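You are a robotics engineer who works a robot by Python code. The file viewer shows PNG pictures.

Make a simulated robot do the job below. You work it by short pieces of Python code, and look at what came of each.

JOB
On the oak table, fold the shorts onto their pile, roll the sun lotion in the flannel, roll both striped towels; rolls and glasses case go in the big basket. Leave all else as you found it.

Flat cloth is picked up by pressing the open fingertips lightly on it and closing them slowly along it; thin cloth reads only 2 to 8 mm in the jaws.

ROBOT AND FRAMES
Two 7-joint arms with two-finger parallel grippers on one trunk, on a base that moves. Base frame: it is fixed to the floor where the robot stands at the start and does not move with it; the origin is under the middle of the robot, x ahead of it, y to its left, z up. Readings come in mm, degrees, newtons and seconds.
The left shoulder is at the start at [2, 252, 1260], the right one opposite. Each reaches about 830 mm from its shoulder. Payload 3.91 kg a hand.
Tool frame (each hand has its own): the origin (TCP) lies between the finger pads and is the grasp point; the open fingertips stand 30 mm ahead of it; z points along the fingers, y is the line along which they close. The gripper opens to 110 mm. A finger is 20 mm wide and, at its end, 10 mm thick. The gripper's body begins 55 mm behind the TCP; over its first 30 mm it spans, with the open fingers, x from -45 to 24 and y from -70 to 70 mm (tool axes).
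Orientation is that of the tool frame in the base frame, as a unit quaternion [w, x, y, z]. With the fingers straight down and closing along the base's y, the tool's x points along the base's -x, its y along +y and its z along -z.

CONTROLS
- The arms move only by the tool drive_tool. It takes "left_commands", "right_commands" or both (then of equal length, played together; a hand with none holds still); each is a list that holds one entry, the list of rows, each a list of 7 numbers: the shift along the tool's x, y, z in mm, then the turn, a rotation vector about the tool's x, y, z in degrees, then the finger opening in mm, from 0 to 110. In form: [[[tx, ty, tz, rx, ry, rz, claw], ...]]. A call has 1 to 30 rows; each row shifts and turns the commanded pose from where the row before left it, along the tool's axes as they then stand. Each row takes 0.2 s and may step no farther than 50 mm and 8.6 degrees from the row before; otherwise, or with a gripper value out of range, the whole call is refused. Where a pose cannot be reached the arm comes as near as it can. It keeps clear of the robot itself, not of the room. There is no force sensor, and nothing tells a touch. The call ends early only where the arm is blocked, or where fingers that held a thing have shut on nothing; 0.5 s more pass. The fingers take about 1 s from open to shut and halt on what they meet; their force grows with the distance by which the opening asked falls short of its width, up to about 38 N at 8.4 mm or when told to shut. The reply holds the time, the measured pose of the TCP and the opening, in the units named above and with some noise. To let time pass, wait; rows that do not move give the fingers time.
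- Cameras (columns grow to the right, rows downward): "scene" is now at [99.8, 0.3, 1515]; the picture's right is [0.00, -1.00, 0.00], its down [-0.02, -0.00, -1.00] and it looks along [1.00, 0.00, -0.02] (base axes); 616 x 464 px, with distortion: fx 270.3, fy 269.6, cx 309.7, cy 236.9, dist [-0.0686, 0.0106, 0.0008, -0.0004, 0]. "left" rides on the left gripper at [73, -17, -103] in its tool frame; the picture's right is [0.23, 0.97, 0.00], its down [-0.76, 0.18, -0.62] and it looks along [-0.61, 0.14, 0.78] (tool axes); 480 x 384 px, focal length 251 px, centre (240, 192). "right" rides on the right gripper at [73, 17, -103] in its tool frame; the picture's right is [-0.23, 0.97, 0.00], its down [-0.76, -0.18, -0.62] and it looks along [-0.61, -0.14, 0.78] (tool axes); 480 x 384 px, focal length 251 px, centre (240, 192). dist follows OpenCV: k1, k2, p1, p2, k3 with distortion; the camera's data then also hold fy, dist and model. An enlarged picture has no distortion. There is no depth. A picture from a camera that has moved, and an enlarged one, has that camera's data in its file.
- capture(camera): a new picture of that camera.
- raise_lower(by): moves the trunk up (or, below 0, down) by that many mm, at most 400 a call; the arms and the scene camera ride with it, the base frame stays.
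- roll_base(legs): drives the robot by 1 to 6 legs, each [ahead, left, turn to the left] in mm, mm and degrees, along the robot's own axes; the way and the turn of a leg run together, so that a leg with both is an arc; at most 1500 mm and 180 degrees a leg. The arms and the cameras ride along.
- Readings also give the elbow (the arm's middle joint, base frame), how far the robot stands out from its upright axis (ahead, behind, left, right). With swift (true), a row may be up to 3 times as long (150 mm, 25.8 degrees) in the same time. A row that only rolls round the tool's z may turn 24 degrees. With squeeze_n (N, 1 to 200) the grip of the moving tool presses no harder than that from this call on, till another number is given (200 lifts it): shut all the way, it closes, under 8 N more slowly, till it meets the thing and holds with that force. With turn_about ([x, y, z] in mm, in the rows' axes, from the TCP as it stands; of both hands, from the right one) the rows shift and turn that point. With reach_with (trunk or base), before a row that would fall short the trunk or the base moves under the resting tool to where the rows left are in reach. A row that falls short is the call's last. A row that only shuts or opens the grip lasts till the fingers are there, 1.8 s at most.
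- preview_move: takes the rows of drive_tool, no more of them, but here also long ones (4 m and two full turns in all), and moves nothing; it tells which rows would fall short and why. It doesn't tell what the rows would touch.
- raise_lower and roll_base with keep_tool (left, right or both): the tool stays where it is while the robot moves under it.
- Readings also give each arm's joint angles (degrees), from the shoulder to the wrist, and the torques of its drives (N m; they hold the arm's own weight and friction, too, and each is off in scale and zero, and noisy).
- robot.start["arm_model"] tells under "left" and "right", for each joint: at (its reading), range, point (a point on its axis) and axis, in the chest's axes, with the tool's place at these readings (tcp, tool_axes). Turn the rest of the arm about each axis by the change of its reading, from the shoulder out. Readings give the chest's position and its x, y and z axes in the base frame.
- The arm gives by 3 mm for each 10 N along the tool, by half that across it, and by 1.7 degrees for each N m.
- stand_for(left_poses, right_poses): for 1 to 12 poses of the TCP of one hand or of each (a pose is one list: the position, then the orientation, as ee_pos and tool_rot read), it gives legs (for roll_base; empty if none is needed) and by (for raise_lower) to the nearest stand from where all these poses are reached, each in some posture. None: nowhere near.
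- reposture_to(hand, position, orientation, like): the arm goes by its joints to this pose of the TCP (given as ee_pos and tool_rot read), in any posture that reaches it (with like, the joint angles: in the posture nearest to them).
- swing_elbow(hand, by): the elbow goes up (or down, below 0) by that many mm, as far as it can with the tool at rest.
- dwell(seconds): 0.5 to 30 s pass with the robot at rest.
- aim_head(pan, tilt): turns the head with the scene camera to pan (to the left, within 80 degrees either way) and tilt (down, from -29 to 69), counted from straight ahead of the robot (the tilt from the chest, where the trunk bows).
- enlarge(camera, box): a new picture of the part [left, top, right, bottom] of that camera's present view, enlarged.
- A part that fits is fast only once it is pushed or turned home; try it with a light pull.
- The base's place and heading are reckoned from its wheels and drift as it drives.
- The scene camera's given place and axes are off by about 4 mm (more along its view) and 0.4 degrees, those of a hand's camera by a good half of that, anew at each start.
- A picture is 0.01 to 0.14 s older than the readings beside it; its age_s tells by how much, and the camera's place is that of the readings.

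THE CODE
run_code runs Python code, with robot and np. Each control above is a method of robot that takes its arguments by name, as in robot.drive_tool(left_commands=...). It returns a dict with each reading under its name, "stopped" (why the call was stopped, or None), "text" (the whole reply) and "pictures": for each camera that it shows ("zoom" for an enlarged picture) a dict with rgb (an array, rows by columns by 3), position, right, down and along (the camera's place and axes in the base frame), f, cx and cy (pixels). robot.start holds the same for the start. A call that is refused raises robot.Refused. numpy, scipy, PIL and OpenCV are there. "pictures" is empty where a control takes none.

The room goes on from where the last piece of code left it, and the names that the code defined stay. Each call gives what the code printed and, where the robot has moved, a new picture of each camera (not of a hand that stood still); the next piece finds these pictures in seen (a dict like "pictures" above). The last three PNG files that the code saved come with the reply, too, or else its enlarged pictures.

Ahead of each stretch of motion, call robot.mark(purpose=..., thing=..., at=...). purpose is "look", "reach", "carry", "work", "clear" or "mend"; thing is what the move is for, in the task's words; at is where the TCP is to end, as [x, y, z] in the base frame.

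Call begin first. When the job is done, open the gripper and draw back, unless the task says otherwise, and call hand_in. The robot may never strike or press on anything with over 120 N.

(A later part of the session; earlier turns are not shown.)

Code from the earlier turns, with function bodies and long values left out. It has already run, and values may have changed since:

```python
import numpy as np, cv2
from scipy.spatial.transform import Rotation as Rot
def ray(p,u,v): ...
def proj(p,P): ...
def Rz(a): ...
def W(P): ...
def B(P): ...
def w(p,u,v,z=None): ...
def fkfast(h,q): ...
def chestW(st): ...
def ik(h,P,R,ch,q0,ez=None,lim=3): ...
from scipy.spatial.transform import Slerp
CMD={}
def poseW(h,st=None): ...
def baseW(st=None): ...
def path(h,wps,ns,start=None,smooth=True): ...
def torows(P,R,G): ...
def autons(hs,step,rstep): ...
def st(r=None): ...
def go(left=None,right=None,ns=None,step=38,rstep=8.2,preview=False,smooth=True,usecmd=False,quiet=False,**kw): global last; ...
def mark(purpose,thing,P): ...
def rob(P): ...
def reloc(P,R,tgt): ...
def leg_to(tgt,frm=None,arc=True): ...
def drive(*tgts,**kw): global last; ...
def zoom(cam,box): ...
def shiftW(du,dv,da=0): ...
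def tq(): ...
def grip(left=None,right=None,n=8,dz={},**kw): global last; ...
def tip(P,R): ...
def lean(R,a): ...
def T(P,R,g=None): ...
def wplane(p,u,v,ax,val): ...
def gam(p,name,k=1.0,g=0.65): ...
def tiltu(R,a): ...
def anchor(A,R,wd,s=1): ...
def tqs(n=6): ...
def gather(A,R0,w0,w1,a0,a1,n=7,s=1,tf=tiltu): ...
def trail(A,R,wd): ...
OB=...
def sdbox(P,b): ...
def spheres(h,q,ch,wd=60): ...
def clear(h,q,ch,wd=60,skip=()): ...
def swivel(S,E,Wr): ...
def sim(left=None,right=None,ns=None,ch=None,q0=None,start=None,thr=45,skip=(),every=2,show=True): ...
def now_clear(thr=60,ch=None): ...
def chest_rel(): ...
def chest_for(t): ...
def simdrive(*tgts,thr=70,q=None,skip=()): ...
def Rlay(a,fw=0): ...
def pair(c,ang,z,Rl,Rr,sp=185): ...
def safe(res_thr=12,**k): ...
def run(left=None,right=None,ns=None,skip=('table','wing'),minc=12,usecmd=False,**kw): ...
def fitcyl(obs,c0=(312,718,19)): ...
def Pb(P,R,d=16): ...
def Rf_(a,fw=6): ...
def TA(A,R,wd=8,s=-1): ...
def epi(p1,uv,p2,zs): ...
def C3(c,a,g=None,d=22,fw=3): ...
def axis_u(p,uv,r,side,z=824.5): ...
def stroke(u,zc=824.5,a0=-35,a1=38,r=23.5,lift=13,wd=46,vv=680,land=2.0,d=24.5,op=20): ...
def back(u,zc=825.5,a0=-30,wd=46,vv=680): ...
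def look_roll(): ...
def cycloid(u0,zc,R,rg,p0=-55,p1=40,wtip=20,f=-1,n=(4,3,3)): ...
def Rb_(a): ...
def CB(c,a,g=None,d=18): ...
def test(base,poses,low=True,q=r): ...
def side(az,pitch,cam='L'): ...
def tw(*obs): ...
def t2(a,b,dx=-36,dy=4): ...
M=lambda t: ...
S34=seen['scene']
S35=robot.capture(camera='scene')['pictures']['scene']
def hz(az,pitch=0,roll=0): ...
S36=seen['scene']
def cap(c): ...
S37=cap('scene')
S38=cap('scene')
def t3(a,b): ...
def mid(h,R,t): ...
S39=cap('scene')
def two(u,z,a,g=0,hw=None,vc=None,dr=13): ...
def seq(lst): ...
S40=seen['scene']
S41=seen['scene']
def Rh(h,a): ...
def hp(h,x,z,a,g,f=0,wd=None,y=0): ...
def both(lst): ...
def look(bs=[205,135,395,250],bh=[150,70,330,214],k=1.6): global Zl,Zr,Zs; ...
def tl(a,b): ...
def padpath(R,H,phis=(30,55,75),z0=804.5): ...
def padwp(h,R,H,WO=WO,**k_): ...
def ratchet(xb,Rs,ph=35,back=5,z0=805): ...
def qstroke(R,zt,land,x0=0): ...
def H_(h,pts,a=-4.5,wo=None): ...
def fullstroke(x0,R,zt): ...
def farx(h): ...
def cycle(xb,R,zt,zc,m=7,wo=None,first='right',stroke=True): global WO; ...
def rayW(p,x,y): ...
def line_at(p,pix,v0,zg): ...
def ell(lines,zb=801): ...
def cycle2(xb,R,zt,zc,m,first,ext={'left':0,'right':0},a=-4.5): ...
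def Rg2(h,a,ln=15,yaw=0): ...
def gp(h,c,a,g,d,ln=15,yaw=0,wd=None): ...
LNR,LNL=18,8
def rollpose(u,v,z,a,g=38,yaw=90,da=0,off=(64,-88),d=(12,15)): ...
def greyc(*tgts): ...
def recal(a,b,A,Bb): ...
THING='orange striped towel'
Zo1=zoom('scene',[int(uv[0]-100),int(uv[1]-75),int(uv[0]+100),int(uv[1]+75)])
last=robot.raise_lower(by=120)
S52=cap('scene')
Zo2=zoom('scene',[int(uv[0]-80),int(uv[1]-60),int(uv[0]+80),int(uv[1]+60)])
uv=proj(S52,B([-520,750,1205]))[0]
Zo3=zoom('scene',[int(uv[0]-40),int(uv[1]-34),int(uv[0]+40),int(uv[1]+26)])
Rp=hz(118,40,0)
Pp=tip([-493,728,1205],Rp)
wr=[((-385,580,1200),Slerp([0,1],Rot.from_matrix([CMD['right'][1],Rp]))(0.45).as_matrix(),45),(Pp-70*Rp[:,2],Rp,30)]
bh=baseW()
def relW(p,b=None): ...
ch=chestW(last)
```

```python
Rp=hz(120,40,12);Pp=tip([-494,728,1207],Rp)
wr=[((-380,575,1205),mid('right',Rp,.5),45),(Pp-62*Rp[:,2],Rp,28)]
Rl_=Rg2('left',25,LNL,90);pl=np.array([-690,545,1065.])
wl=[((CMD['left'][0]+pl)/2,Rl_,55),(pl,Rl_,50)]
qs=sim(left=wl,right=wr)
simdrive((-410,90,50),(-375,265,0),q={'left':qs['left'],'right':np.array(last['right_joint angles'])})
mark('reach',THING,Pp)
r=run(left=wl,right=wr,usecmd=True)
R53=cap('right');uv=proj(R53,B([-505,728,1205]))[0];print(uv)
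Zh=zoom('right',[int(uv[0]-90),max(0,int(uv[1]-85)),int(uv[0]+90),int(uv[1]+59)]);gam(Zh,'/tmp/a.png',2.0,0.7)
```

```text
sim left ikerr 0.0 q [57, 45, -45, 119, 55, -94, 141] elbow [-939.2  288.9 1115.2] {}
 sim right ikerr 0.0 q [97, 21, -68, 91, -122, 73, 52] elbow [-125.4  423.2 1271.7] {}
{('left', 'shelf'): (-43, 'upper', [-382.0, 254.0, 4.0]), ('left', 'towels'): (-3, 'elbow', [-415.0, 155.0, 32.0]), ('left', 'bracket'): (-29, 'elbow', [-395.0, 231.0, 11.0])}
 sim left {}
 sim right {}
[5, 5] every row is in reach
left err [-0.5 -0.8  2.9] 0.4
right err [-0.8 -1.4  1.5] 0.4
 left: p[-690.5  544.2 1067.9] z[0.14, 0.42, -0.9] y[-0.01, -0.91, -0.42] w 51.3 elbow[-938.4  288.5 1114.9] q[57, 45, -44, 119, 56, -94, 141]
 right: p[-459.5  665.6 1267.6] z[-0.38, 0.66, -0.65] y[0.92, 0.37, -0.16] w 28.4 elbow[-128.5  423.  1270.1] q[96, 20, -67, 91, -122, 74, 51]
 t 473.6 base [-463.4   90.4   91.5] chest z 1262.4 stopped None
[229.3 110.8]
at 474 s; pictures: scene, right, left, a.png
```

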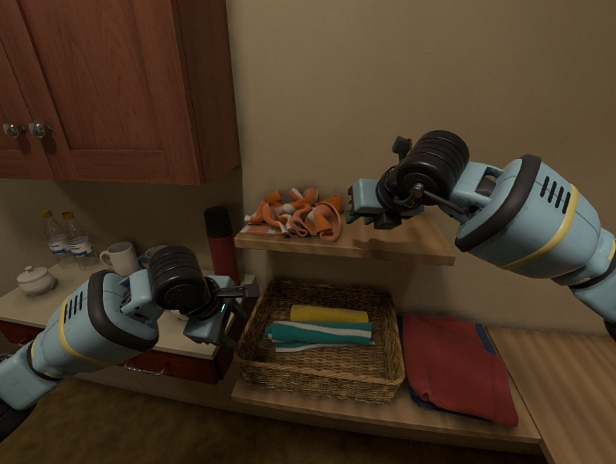

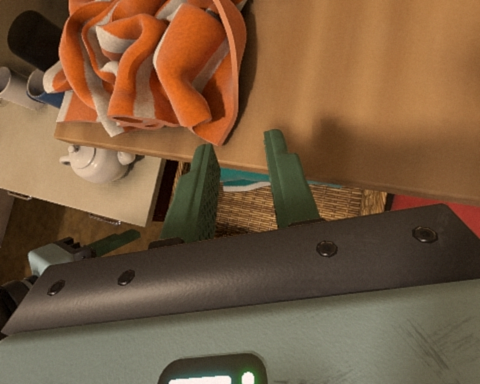

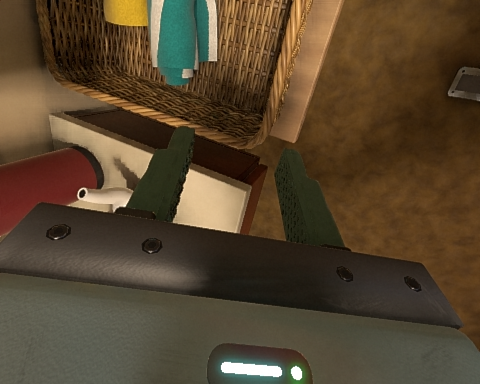

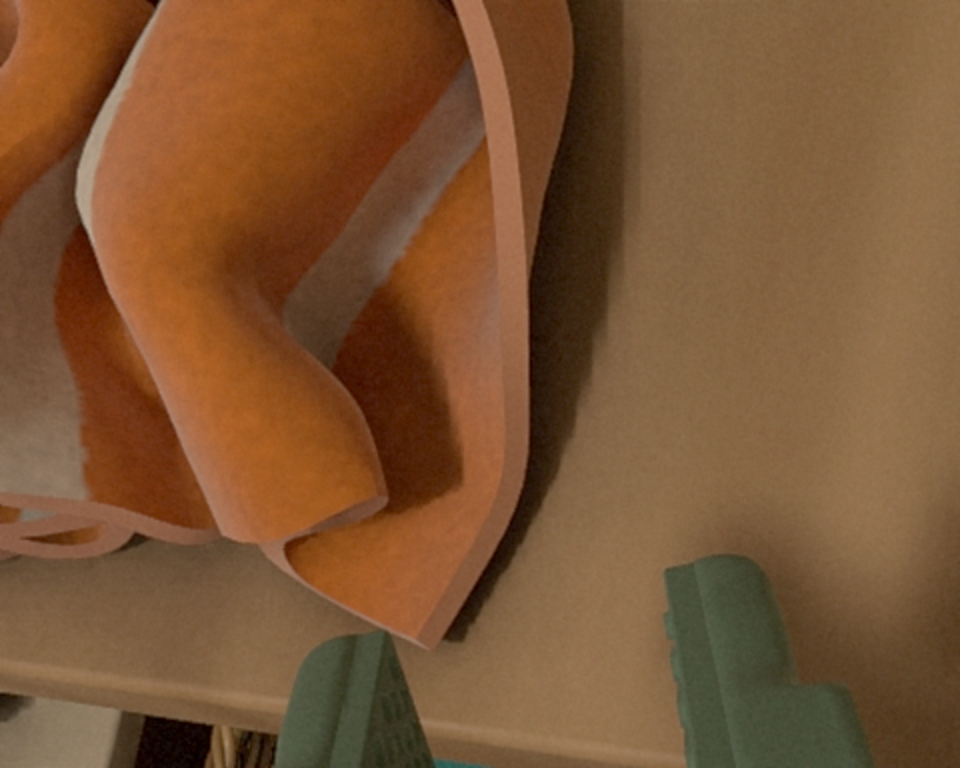

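```python
def polytri(pa,A,pb,Bp):
    Bp=np.array(Bp,float);t=np.linspace(0,len(Bp)-1,400);Bq=np.c_[np.interp(t,np.arange(len(Bp)),Bp[:,0]),np.interp(t,np.arange(len(Bp)),Bp[:,1])]
    out=[]
    for a in A:
        o1,d1=ray(pa,*a);best=None
        for b in Bq:
            o2,d2=ray(pb,*b);n=np.cross(d1,d2);dd=abs((o2-o1)@n)/np.linalg.norm(n)
            if best is None or dd<best[0]: best=(dd,b)
        X,e=tw((pa,*a),(pb,*best[1]));out.append(X);print(np.round(a),X,round(best[0],1))
    return np.array(out)
A_=[(x/2,y/2) for x,y in[(430,640),(470,560),(500,505),(515,450),(515,350),(510,230),(497,120),(470,0)]]
B_=[(x/1.6,y/1.6) for x,y in[(520,612),(533,602),(565,568),(595,530),(604,470),(607,380),(597,300),(565,240),(520,185),(470,153),(420,141)]]
print(tw((Zh,430/2,640/2),(Zo3,533/1.6,602/1.6)),tw((Zh,385/2,498/2),(Zo3,521/1.6,465/1.6)),tw((Zh,272/2,552/2),(Zo3,375/1.6,545/1.6)))
E_=polytri(Zh,A_,Zo3,B_)
print('shelf edge by hand cam',w(Zh,60/2,665/2,1180),w(Zh,650/2,738/2,1180))
```

```text
(array([-510.2,  700.8, 1195.2]), [1.3, 1.3]) (array([-514. ,  716.6, 1213.6]), [0.7, 0.7]) (array([-539.6,  710.8, 1199.3]), [1.7, 1.7])
[215. 320.] [-498.1  694.3 1221.5] 0.0
[235. 280.] [-498.8  708.8 1213.7] 0.0
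[250. 252.] [-499.3  720.  1206.9] 0.0
[258. 225.] [-499.4  729.2 1205.7] 0.1
[258. 175.] [-500.   741.7 1212.1] 0.0
[255. 115.] [-501.8  756.3 1218.7] 0.0
[248.  60.] [-504.8  769.4 1224.3] 0.1
[235.   0.] [-511.4  785.  1228.1] 0.1
shelf edge by hand cam [-595.5  691.1 1180. ] [-476.8  693.9 1180. ]
at 474 s; pictures: none, as the robot has not moved
```

```python
n_=np.array([0.914,0.25,-0.30]);n_/=np.linalg.norm(n_);z_=np.array([-0.38,0.55,-0.74]);z_-=n_*(z_@n_);z_/=np.linalg.norm(z_)
Rp=np.c_[np.cross(n_,z_),n_,z_];print(Rp.round(2).T)
Pe=np.array([-499.7,734.5,1208.5]);Pt=Pe+13*z_;Pp=tip(Pt,Rp)
wr=[(Pp-26*z_+4*n_,Rp,22),(Pp+4*n_,Rp,22)]
r=run(right=wr,ns=[2,2],usecmd=True,skip=('towels','table','wing'))
Zh=zoom('right',[150,50,330,194]);gam(Zh,'/tmp/a.png',2.0,0.7)
uv=proj(S52,B([-505,735,1205]))[0]
Zs=zoom('scene',[int(uv[0]-40),int(uv[1]-34),int(uv[0]+40),int(uv[1]+26)]);gam(Zs,'/tmp/b.png',1.4,0.6)
```

```text
[[-0.   0.8  0.6]
 [ 0.9  0.2 -0.3]
 [-0.4  0.6 -0.7]]
 sim right {}
[2, 2] every row is in reach
right err [-0.1 -0.9  1.3] 0.4
 left: p[-690.6  544.3 1067.6] z[0.14, 0.42, -0.9] y[-0.01, -0.91, -0.42] w 51.3 elbow[-938.4  288.5 1114.9] q[57, 45, -44, 119, 56, -94, 141]
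 right: p[-489.5  725.3 1221.1] z[-0.39, 0.55, -0.74] y[0.92, 0.25, -0.3] w 21.5 elbow[-192.3  432.3 1260. ] q[95, 9, -66, 66, -116, 70, 46]
 t 475.2 base [-463.3   90.3   91.5] chest z 1262.4 stopped None
at 475 s; pictures: scene, right, a.png, b.png
```

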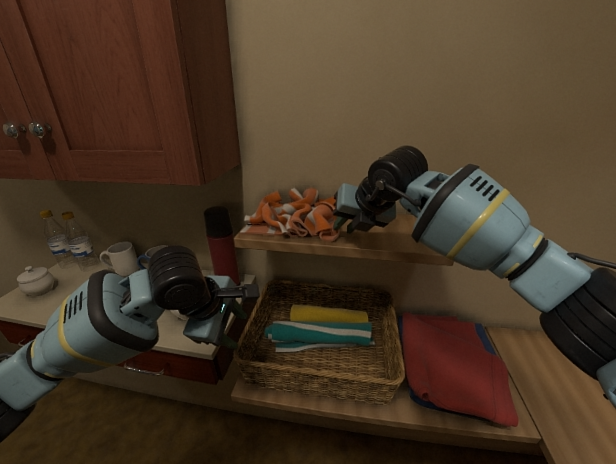

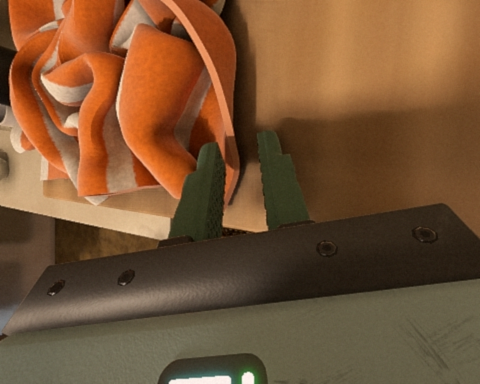

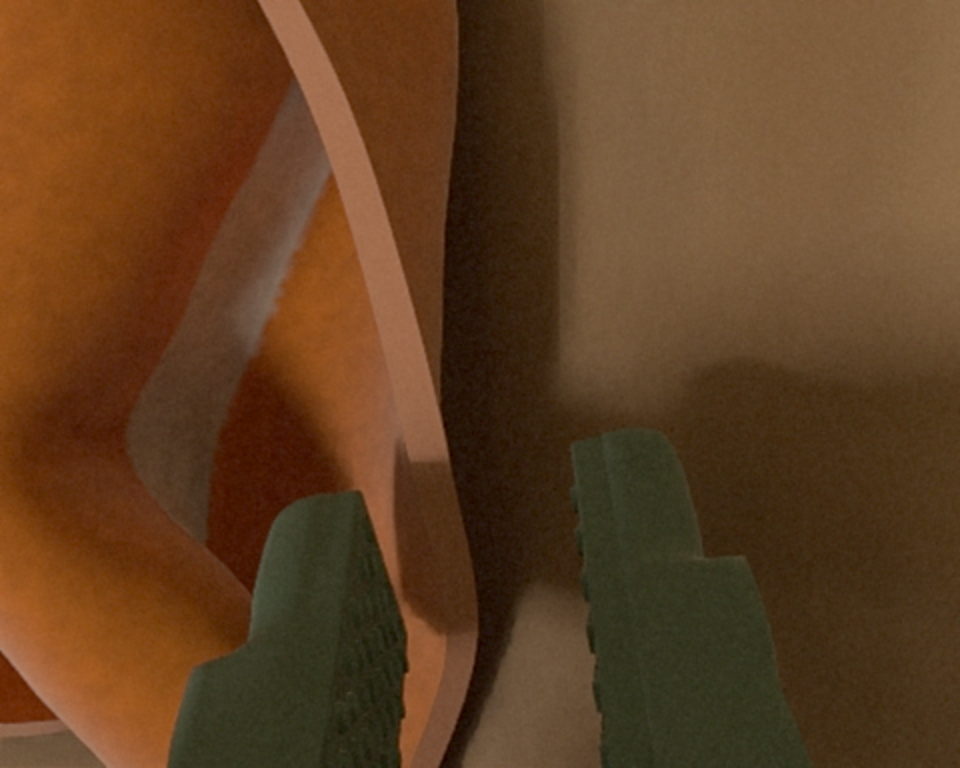

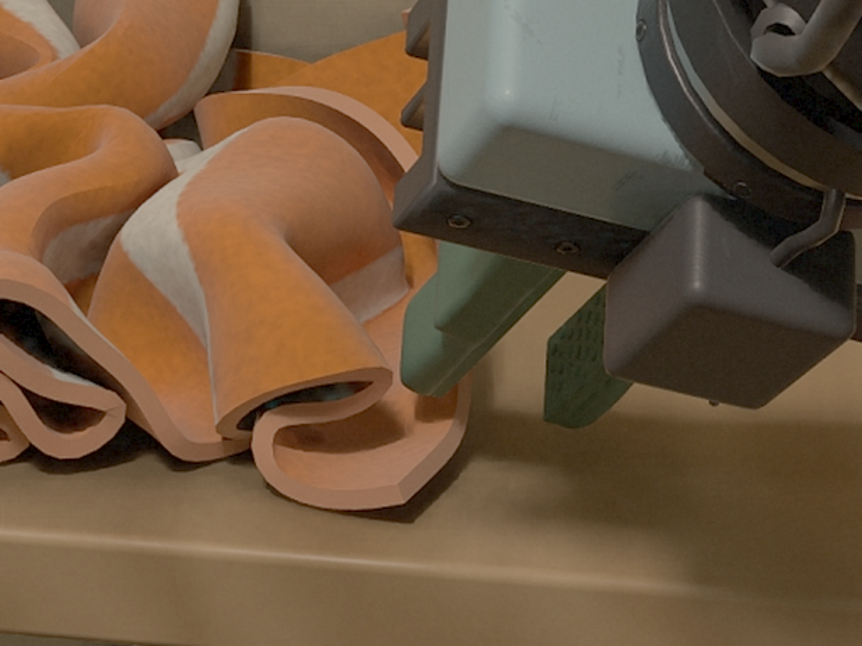

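```python
r=go(right=[(Pp+3*z_+1*n_,Rp,6),(Pp+3*z_,Rp,0),(None,None,0)],ns=[2,1,2],usecmd=True,smooth=False)
print(last['right_width'])
Rh1=hz(118,35,8);Rh2=hz(115,22,0)
wr=[((-478,715,1300),Rh1,0),((-450,700,1440),Rh2,0),((-415,660,1570),hz(112,18,0),0)]
if last['right_width']>1.2:
    mark('carry',THING,wr[-1][0])
    r=run(right=wr,ns=[3,4,4],usecmd=True,skip=('towels','table','wing'))
```

```text
right err [ 0.4 -1.3  1.9] 0.4
 left: p[-690.7  544.3 1067.7] z[0.14, 0.42, -0.9] y[-0.01, -0.91, -0.42] w 51.3 elbow[-938.4  288.5 1114.9] q[57, 45, -44, 119, 56, -94, 141]
 right: p[-493.8  725.6 1220.7] z[-0.39, 0.55, -0.74] y[0.92, 0.25, -0.3] w 0.0 elbow[-197.2  432.9 1261.1] q[95, 8, -66, 65, -116, 70, 46]
 t 476.6 base [-463.3   90.3   91.5] chest z 1262.4 stopped None
0.0
at 477 s; pictures: scene, right
```

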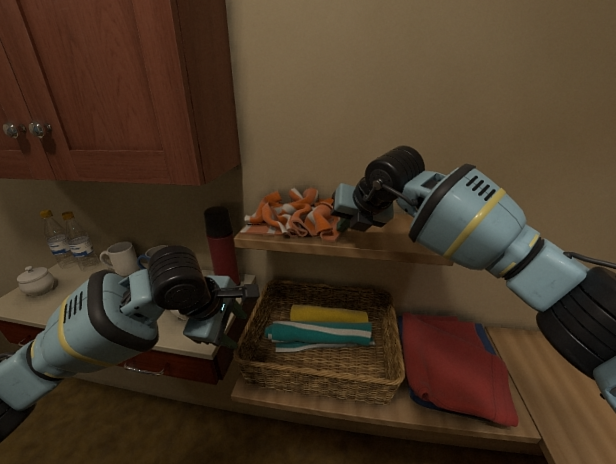

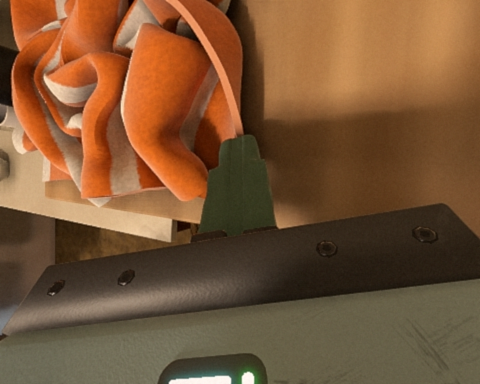

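```python
Zh2=zoom('right',[180,70,300,166]);gam(Zh2,'/tmp/a.png',2.0,0.6)
uv=proj(S52,B([-505,735,1205]))[0]
Zs2=zoom('scene',[int(uv[0]-24),int(uv[1]-20),int(uv[0]+24),int(uv[1]+16)]);gam(Zs2,'/tmp/b.png',1.4,0.6)
print(last['text'][:600])
```

```text
t: 476.6
left_ee_pos: [1265.4, 441.4, 1067.7]
left_tool_rot: [-0.213, 0.972, -0.055, 0.077]
left_width: 51.3
left_joint angles: [56.8, 44.7, -43.8, 118.8, 55.6, -94.2, 140.8]
left_joint torques: [9.48, 4.32, 9.22, 1.36, -0.42, 0.44, 0.32]
left_elbow: [999.0, 205.1, 1114.9]
right_ee_pos: [1475.5, 607.2, 1220.7]
right_tool_rot: [-0.346, 0.632, 0.686, 0.103]
right_width: 0.0
right_joint angles: [94.9, 8.4, -66.4, 65.3, -116.5, 70.3, 46.5]
right_joint torques: [20.62, -0.79, 6.71, 2.09, -0.09, -0.57, 0.12]
right_elbow: [1749.0, 292.9, 1261.1]
right joints allow a turn about the tool's z of: [150.0
at 477 s; pictures: a.png, b.png
```

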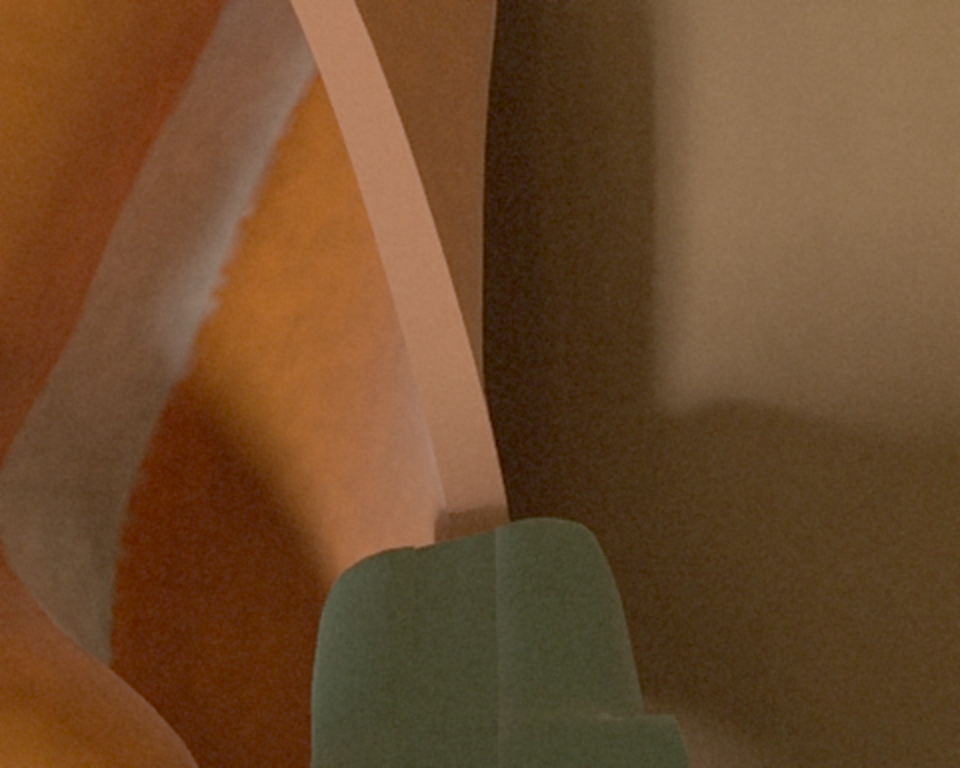

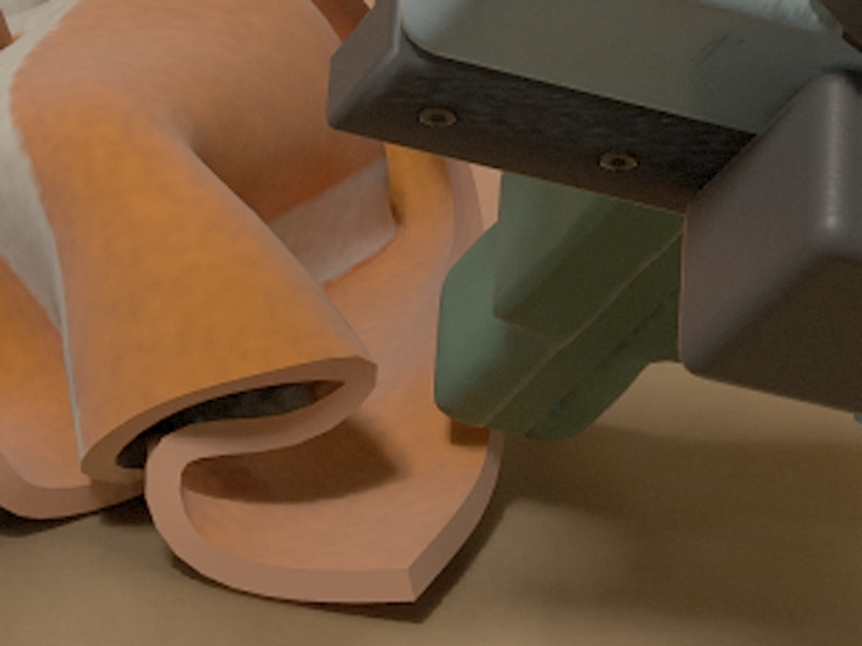

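```python
P,R=poseW('right');ft=P+R@np.array([-10,0,30]);print(ft,proj(Zs2,B(ft))*1.4,'seen (485,425)', 'mm per px',np.linalg.norm(B(ft)-np.array(Zs2['position']))/Zs2['f']/1.4)
ft2=P+R@np.array([10,0,30]);print(proj(Zh2,B(ft2))*2,'seen (497,528)')
print(proj(Zs2,B(P+R@np.array([-10,0,-55])))*1.4)
# scene picture with its offset taken out
d=np.array([485,425])/1.4-proj(Zs2,B(ft))[0];Zc=dict(Zs2);Zc['cx']=Zs2['cx']+d[0];Zc['cy']=Zs2['cy']+d[1];print(d)
sc=Zo3['f']/Zs2['f'];Zd=dict(Zo3);Zd['cx']=Zo3['cx']+d[0]*sc;Zd['cy']=Zo3['cy']+d[1]*sc
A2=[(x/2,y/2) for x,y in[(475,510),(460,420),(430,300),(385,170),(325,0)]]
E2=polytri(Zh2,A2,Zd,B_)
# first hand picture
Zh0=None
print('corner',tw((R53,219.8,146),(Zd,533/1.6,602/1.6)))
E3=polytri(Zh2,A2,R53,[(139+x/2/2.667,25+y/2/2.667) for x,y in[(430,640),(470,560),(500,505),(515,450),(515,350),(510,230),(497,120),(470,0)]])
```

```text
[-505.2  734.1 1192.5] [[438.5 465.9]] seen (485,425) mm per px 0.12666044535422583
[[440.3 527. ]] seen (497,528)
[[731.5 173.7]]
[ 33.2 -29.2]
[238. 255.] [-506.1  752.2 1198.2] 0.1
[230. 210.] [-506.5  758.3 1200.9] 0.0
[215. 150.] [-507.4  765.9 1204.9] 0.0
[192.  85.] [-509.1  773.6 1209.7] 0.1
[162.   0.] [-512.4  783.7 1213.6] 0.1
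corner (array([-514.9,  702.3, 1187.6]), [0.3, 0.3])
[238. 255.] [-597.8  781.5 1010.5] 0.0
[230. 210.] [-744.2  855.2  726.4] 0.0
[215. 150.] [-517.5  771.1 1185.7] 0.0
[192.  85.] [-516.2  777.9 1196.9] 0.0
[162.   0.] [-518.   787.9 1204.1] 0.0
at 477 s; pictures: none, as the robot has not moved
```

```python
Zh3=dict(Zh2);Zh3['cx']=Zh2['cx']+28.4
E2=polytri(Zh3,A2,Zd,B_)
Pe=E2[0]+(E2[0]-E2[2])*0.35;print('edge',Pe)
n_=np.array([0.93,0.16,-0.33]);n_/=np.linalg.norm(n_);z_=np.array([-0.37,0.41,-0.83]);z_-=n_*(z_@n_);z_/=np.linalg.norm(z_)
Rp=np.c_[np.cross(n_,z_),n_,z_];Pt=Pe+12*z_;Pp=tip(Pt,Rp);print(Pt,Pp,'low corner',Pt+Rp@np.array([-10,13,0]))
mark('mend',THING,Pp)
r=run(right=[(Pp-17*z_-2*n_,Rp,17),(Pp-2.5*n_,Rp,17)],ns=[2,2],usecmd=True,skip=('towels','table','wing'),smooth=False)
Zh2=zoom('right',[180,70,300,166]);gam(Zh2,'/tmp/a.png',2.0,0.6)
Zs2=zoom('scene',[int(uv[0]-24),int(uv[1]-20),int(uv[0]+24),int(uv[1]+16)]);gam(Zs2,'/tmp/b.png',1.4,0.6)
```

```text
[238. 255.] [-506.1  750.8 1207.2] 0.0
[230. 210.] [-506.9  756.8 1208.8] 0.1
[215. 150.] [-508.3  764.3 1211.5] 0.1
[192.  85.] [-510.   771.8 1215.8] 0.0
[162.   0.] [-514.2  782.4 1217.6] 0.1
edge [-505.3  746.1 1205.7]
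[-509.7  751.  1195.7] [-498.7  738.7 1220.7] low corner [-497.7  744.1 1187. ]
 sim right {}
[2, 2] every row is in reach
right err [-1.2 -0.4  0.8] 0.2
 left: p[-690.8  544.3 1067.7] z[0.14, 0.42, -0.9] y[-0.01, -0.91, -0.42] w 51.3 elbow[-938.4  288.5 1114.9] q[57, 45, -44, 119, 56, -94, 141]
 right: p[-502.2  737.9 1222.3] z[-0.36, 0.41, -0.83] y[0.93, 0.16, -0.33] w 17.1 elbow[-249.2  429.9 1287.1] q[99, 0, -64, 45, -109, 76, 40]
 t 478.6 base [-463.3   90.3   91.5] chest z 1262.4 stopped None
at 479 s; pictures: scene, right, a.png, b.png
```

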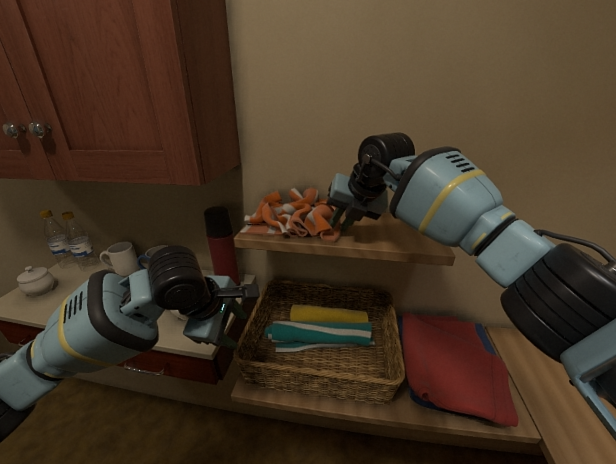

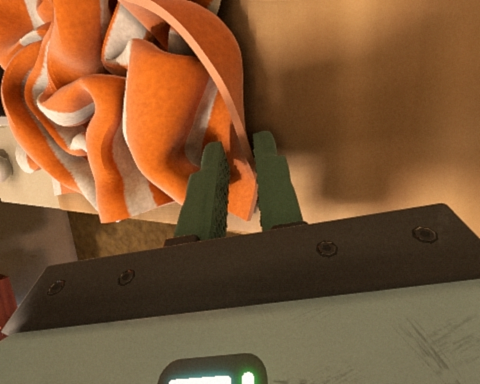

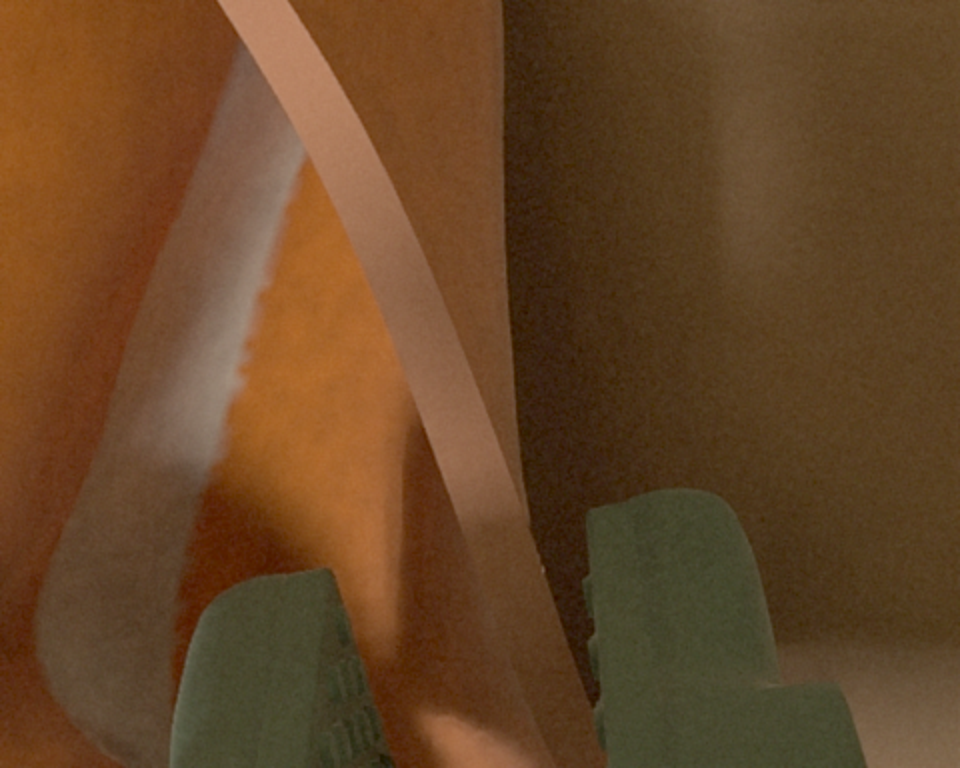

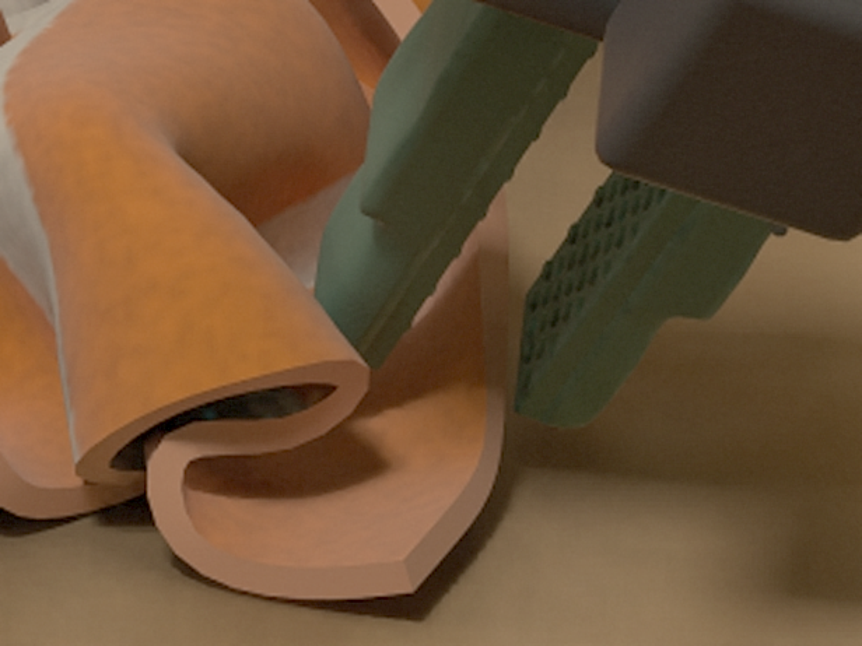

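```python
P0,R0=CMD['right']
r=go(right=[(P0+[0,-2,-7],R0,17),(P0+[0,-2,-10],R0,5),(None,None,0),(None,None,0)],ns=[1,2,1,2],usecmd=True,smooth=False)
print(last['right_width'])
Zh2=zoom('right',[180,70,300,166]);gam(Zh2,'/tmp/a.png',2.0,0.6)
Zs2=zoom('scene',[int(uv[0]-24),int(uv[1]-20),int(uv[0]+24),int(uv[1]+16)]);gam(Zs2,'/tmp/b.png',1.4,0.6)
```

```text
right err [-1.5 -1.1  2.4] 0.2
 left: p[-690.8  544.  1067.6] z[0.14, 0.42, -0.9] y[-0.01, -0.91, -0.42] w 51.3 elbow[-938.4  288.5 1114.9] q[57, 45, -44, 119, 56, -94, 141]
 right: p[-502.5  735.1 1213.9] z[-0.37, 0.41, -0.83] y[0.93, 0.16, -0.33] w 2.6 elbow[-243.4  431.4 1280.1] q[98, 0, -65, 47, -109, 76, 41]
 t 480.0 base [-463.3   90.3   91.5] chest z 1262.4 stopped None
2.6
at 480 s; pictures: scene, right, a.png, b.png
```

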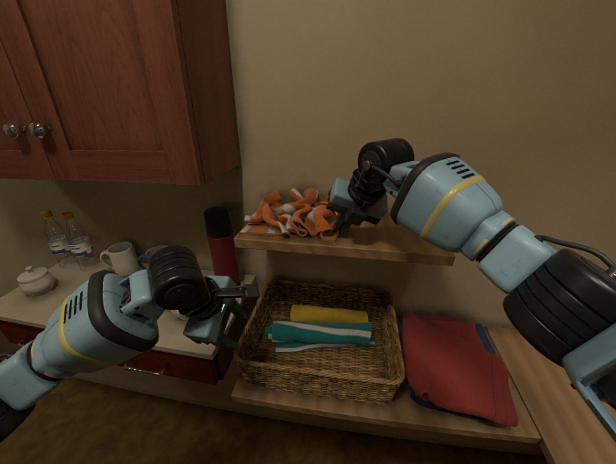

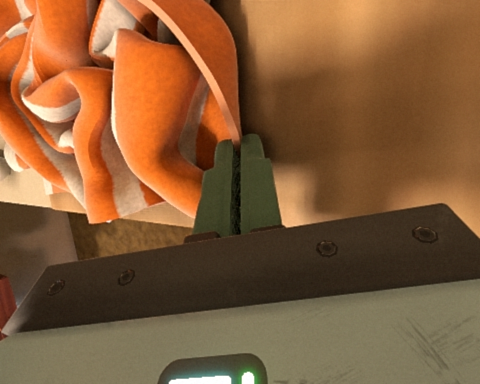

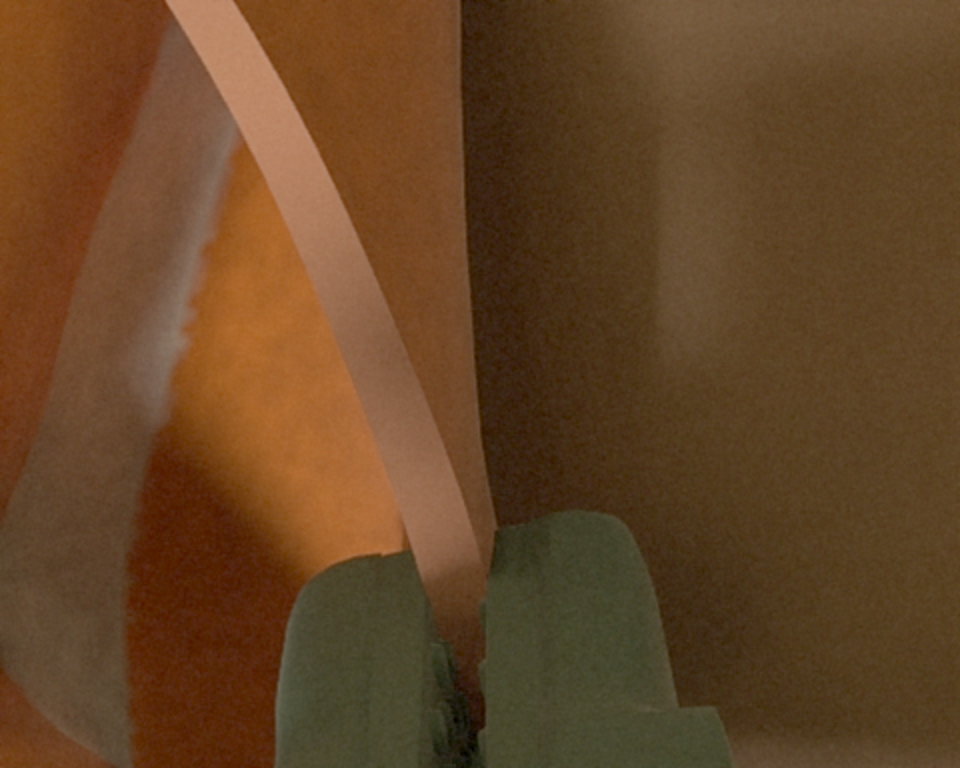

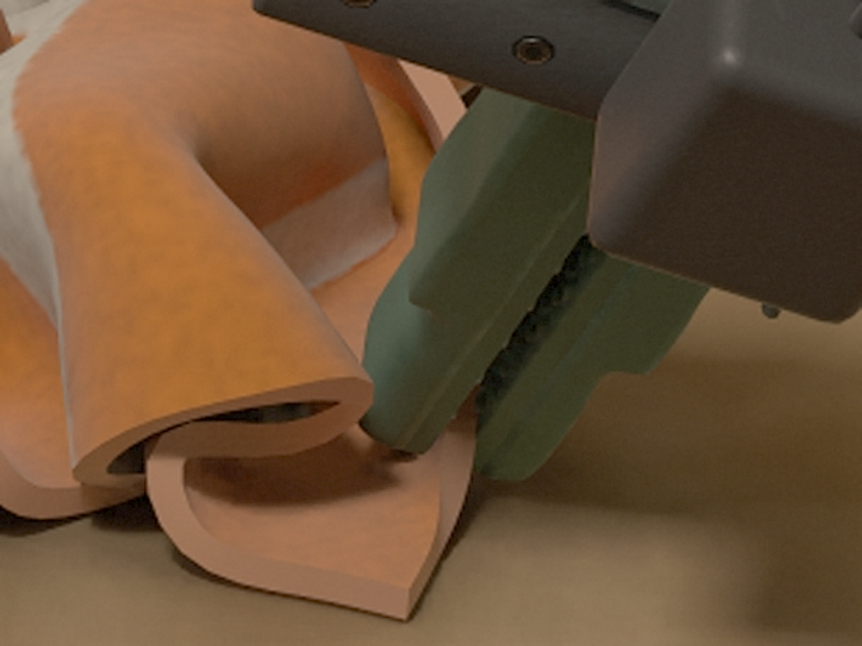

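```python
Rh1=hz(120,42,12);Rh2=hz(115,25,4)
wr=[((-478,715,1295),Rh1,0),((-450,695,1440),Rh2,0),((-415,655,1570),hz(112,18,0),0)]
mark('carry',THING,wr[-1][0])
r=run(right=wr,ns=[3,4,4],usecmd=True,skip=('towels','table','wing'))
```

```text
sim right {}
[3, 4, 4] every row is in reach
right err [-2.5 -2.   2. ] 0.4
 left: p[-690.7  544.  1067.5] z[0.14, 0.42, -0.9] y[-0.01, -0.91, -0.42] w 51.3 elbow[-938.4  288.5 1114.9] q[57, 45, -44, 119, 56, -94, 141]
 right: p[-417.5  653.  1572. ] z[-0.35, 0.88, -0.31] y[0.93, 0.37, 0.01] w 2.6 elbow[-149.7  387.4 1418. ] q[123, 16, -59, 72, -120, 76, 35]
 t 482.7 base [-463.3   90.3   91.5] chest z 1262.4 stopped None
at 483 s; pictures: scene, right
```

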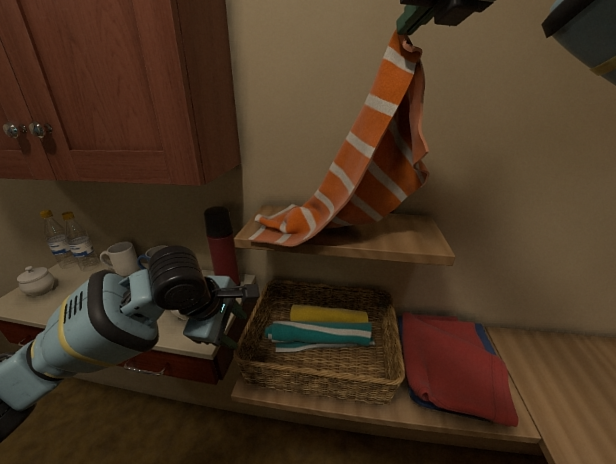

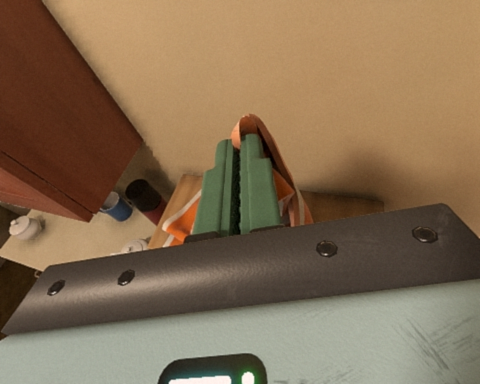

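```python
wr=[((-365,635,1615),hz(125,25),0),((-335,580,1610),hz(148,42),0),((-340,530,1560),hz(172,62),0)]
qs=sim(right=wr)
mark('carry',THING,wr[-1][0])
r=run(right=wr,ns=[3,4,5],usecmd=True)
S54=seen['scene'] if False else cap('scene');gam(S54,'/tmp/a.png',2.0,0.6)
```

```text
sim right ikerr 0.0 q [145, 14, -89, 35, -46, 114, -37] elbow [-165.6  322.  1504.9] {}
 sim right {}
[3, 4, 5] every row is in reach
right err [-2.2 -0.8  1.8] 0.3
 left: p[-690.5  544.6 1067.9] z[0.14, 0.42, -0.9] y[-0.01, -0.91, -0.42] w 51.3 elbow[-938.4  288.5 1114.9] q[57, 45, -44, 119, 56, -94, 141]
 right: p[-342.2  529.2 1561.8] z[-0.46, 0.07, -0.88] y[0.14, 0.99, 0.0] w 2.6 elbow[-167.6  324.9 1503.1] q[144, 13, -84, 34, -50, 115, -36]
 t 486.1 base [-463.3   90.4   91.5] chest z 1262.6 stopped None
at 486 s; pictures: scene, right, a.png
```

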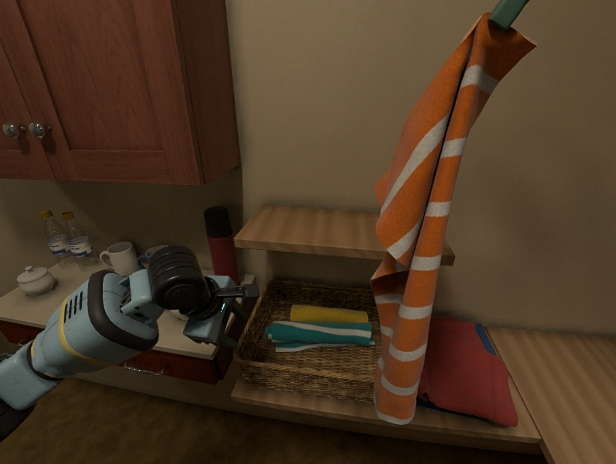

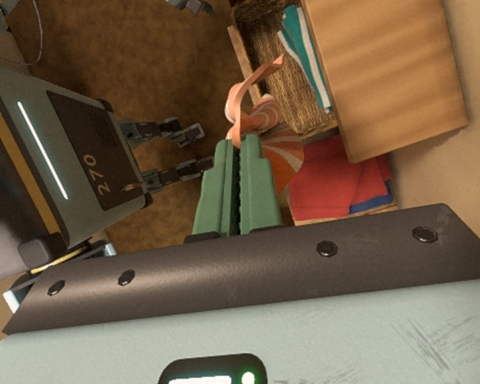

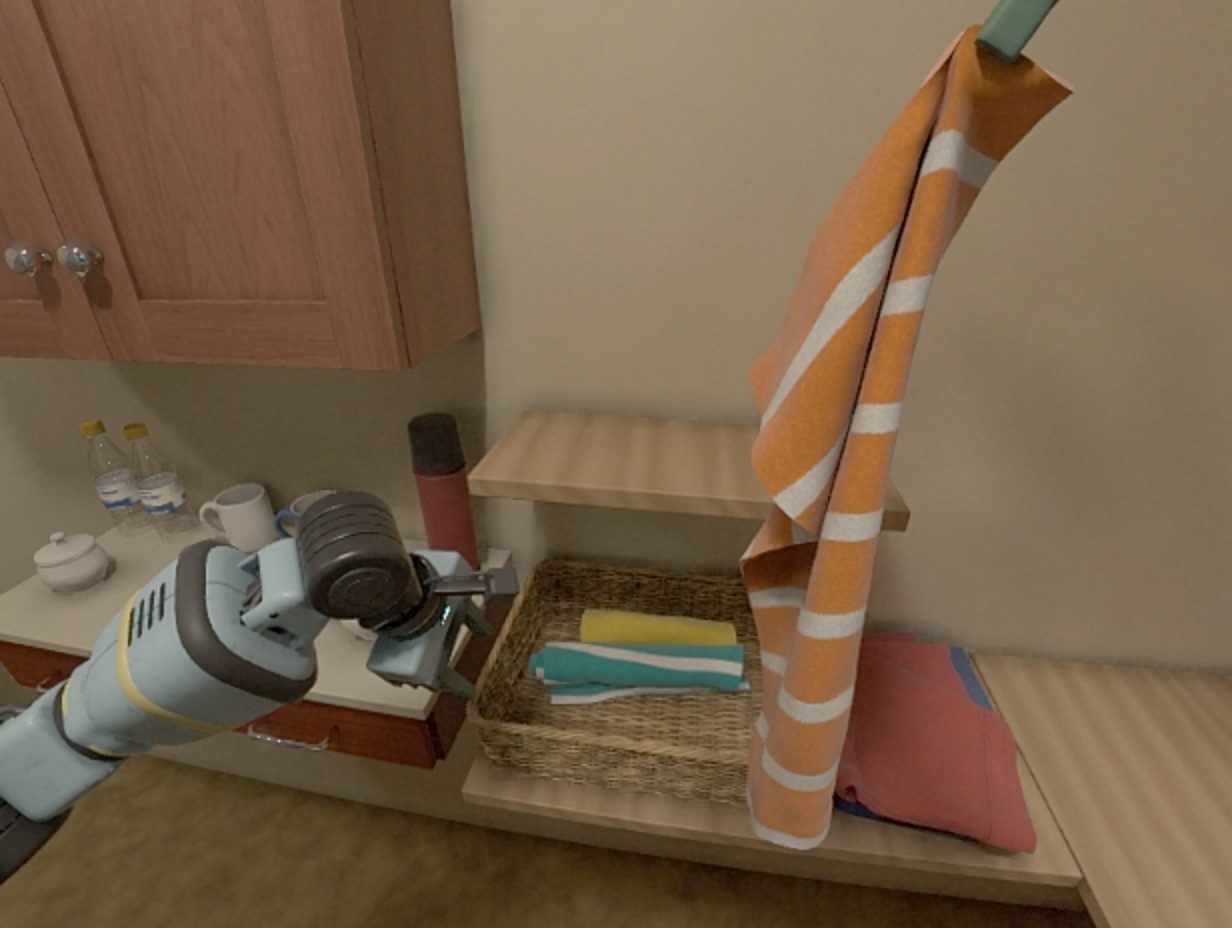

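```python
del OB['towels']
Zh=zoom('right',[200,35,325,135]);gam(Zh,'/tmp/a.png',2.0,0.7)
Zs=zoom('scene',[325,120,485,240]);gam(Zs,'/tmp/b.png',1.8,0.6)
print(tw((S54,375,188),(cap('right'),282,58)))
```

```text
(array([-444.5,  597.5, 1346.5]), [1.4, 1.4])
at 490 s; pictures: a.png, b.png
```

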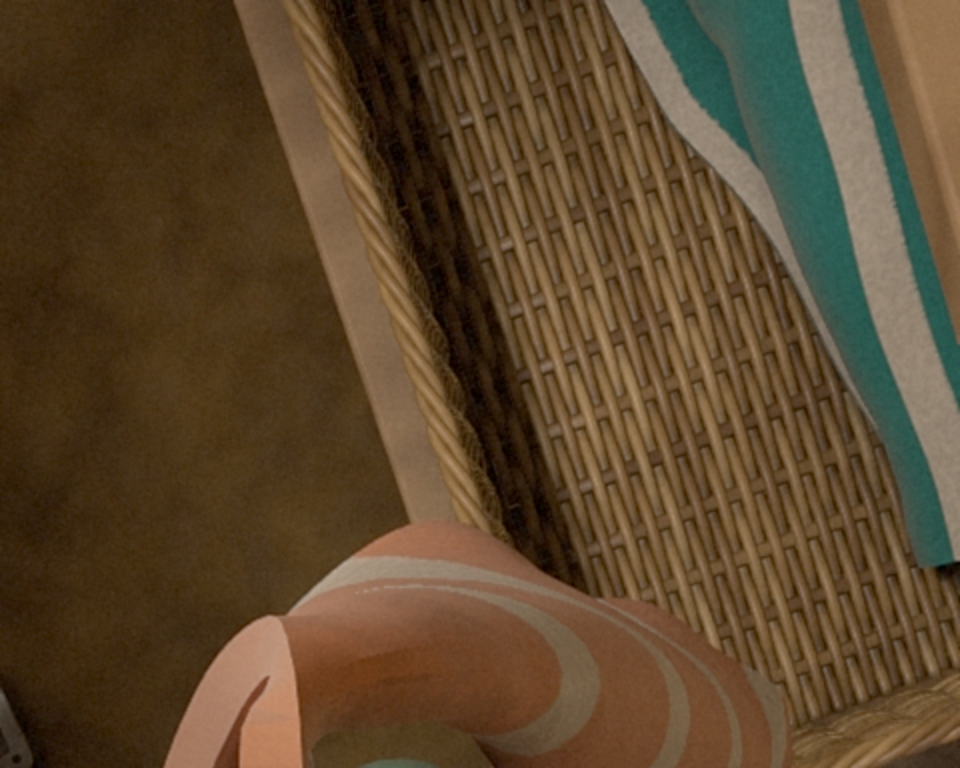

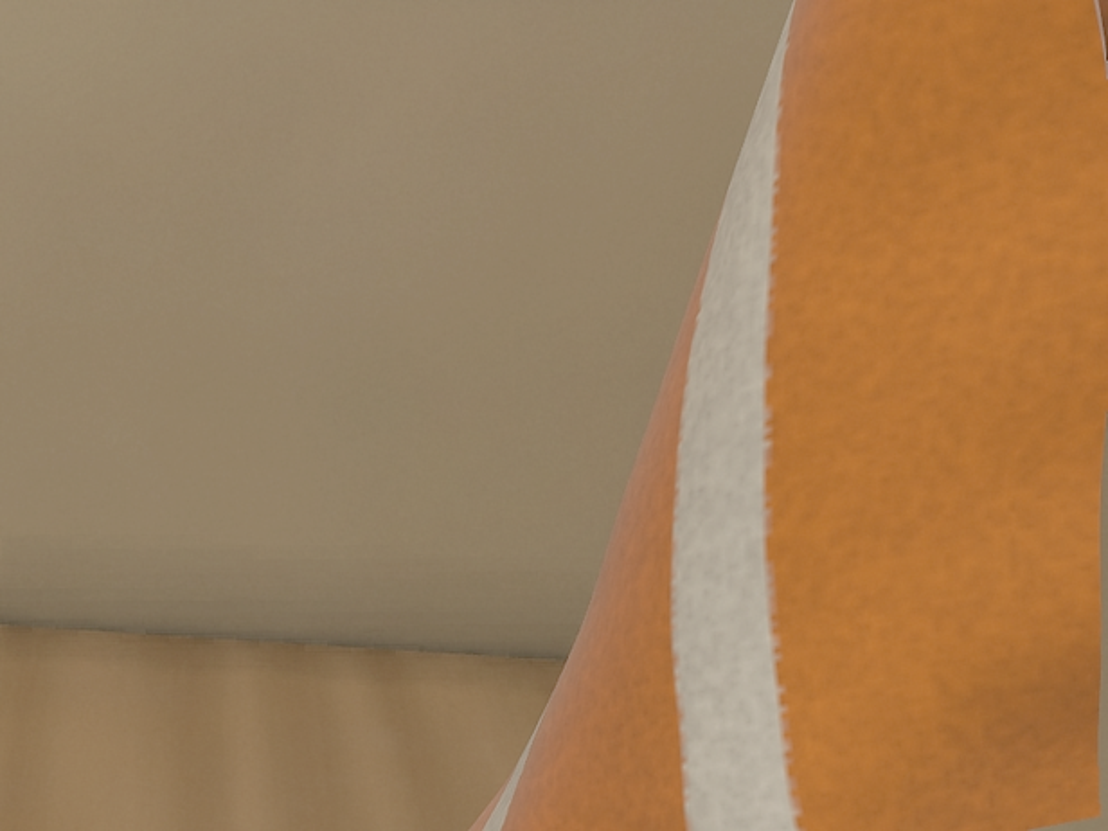

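```python
S55=cap('scene');R55=cap('right');gam(S55,'/tmp/a.png',2.0,0.6)
Zh=zoom('right',[140,80,340,240]);gam(Zh,'/tmp/b.png',2.0,0.7)
```

```text
at 494 s; pictures: a.png, b.png
```

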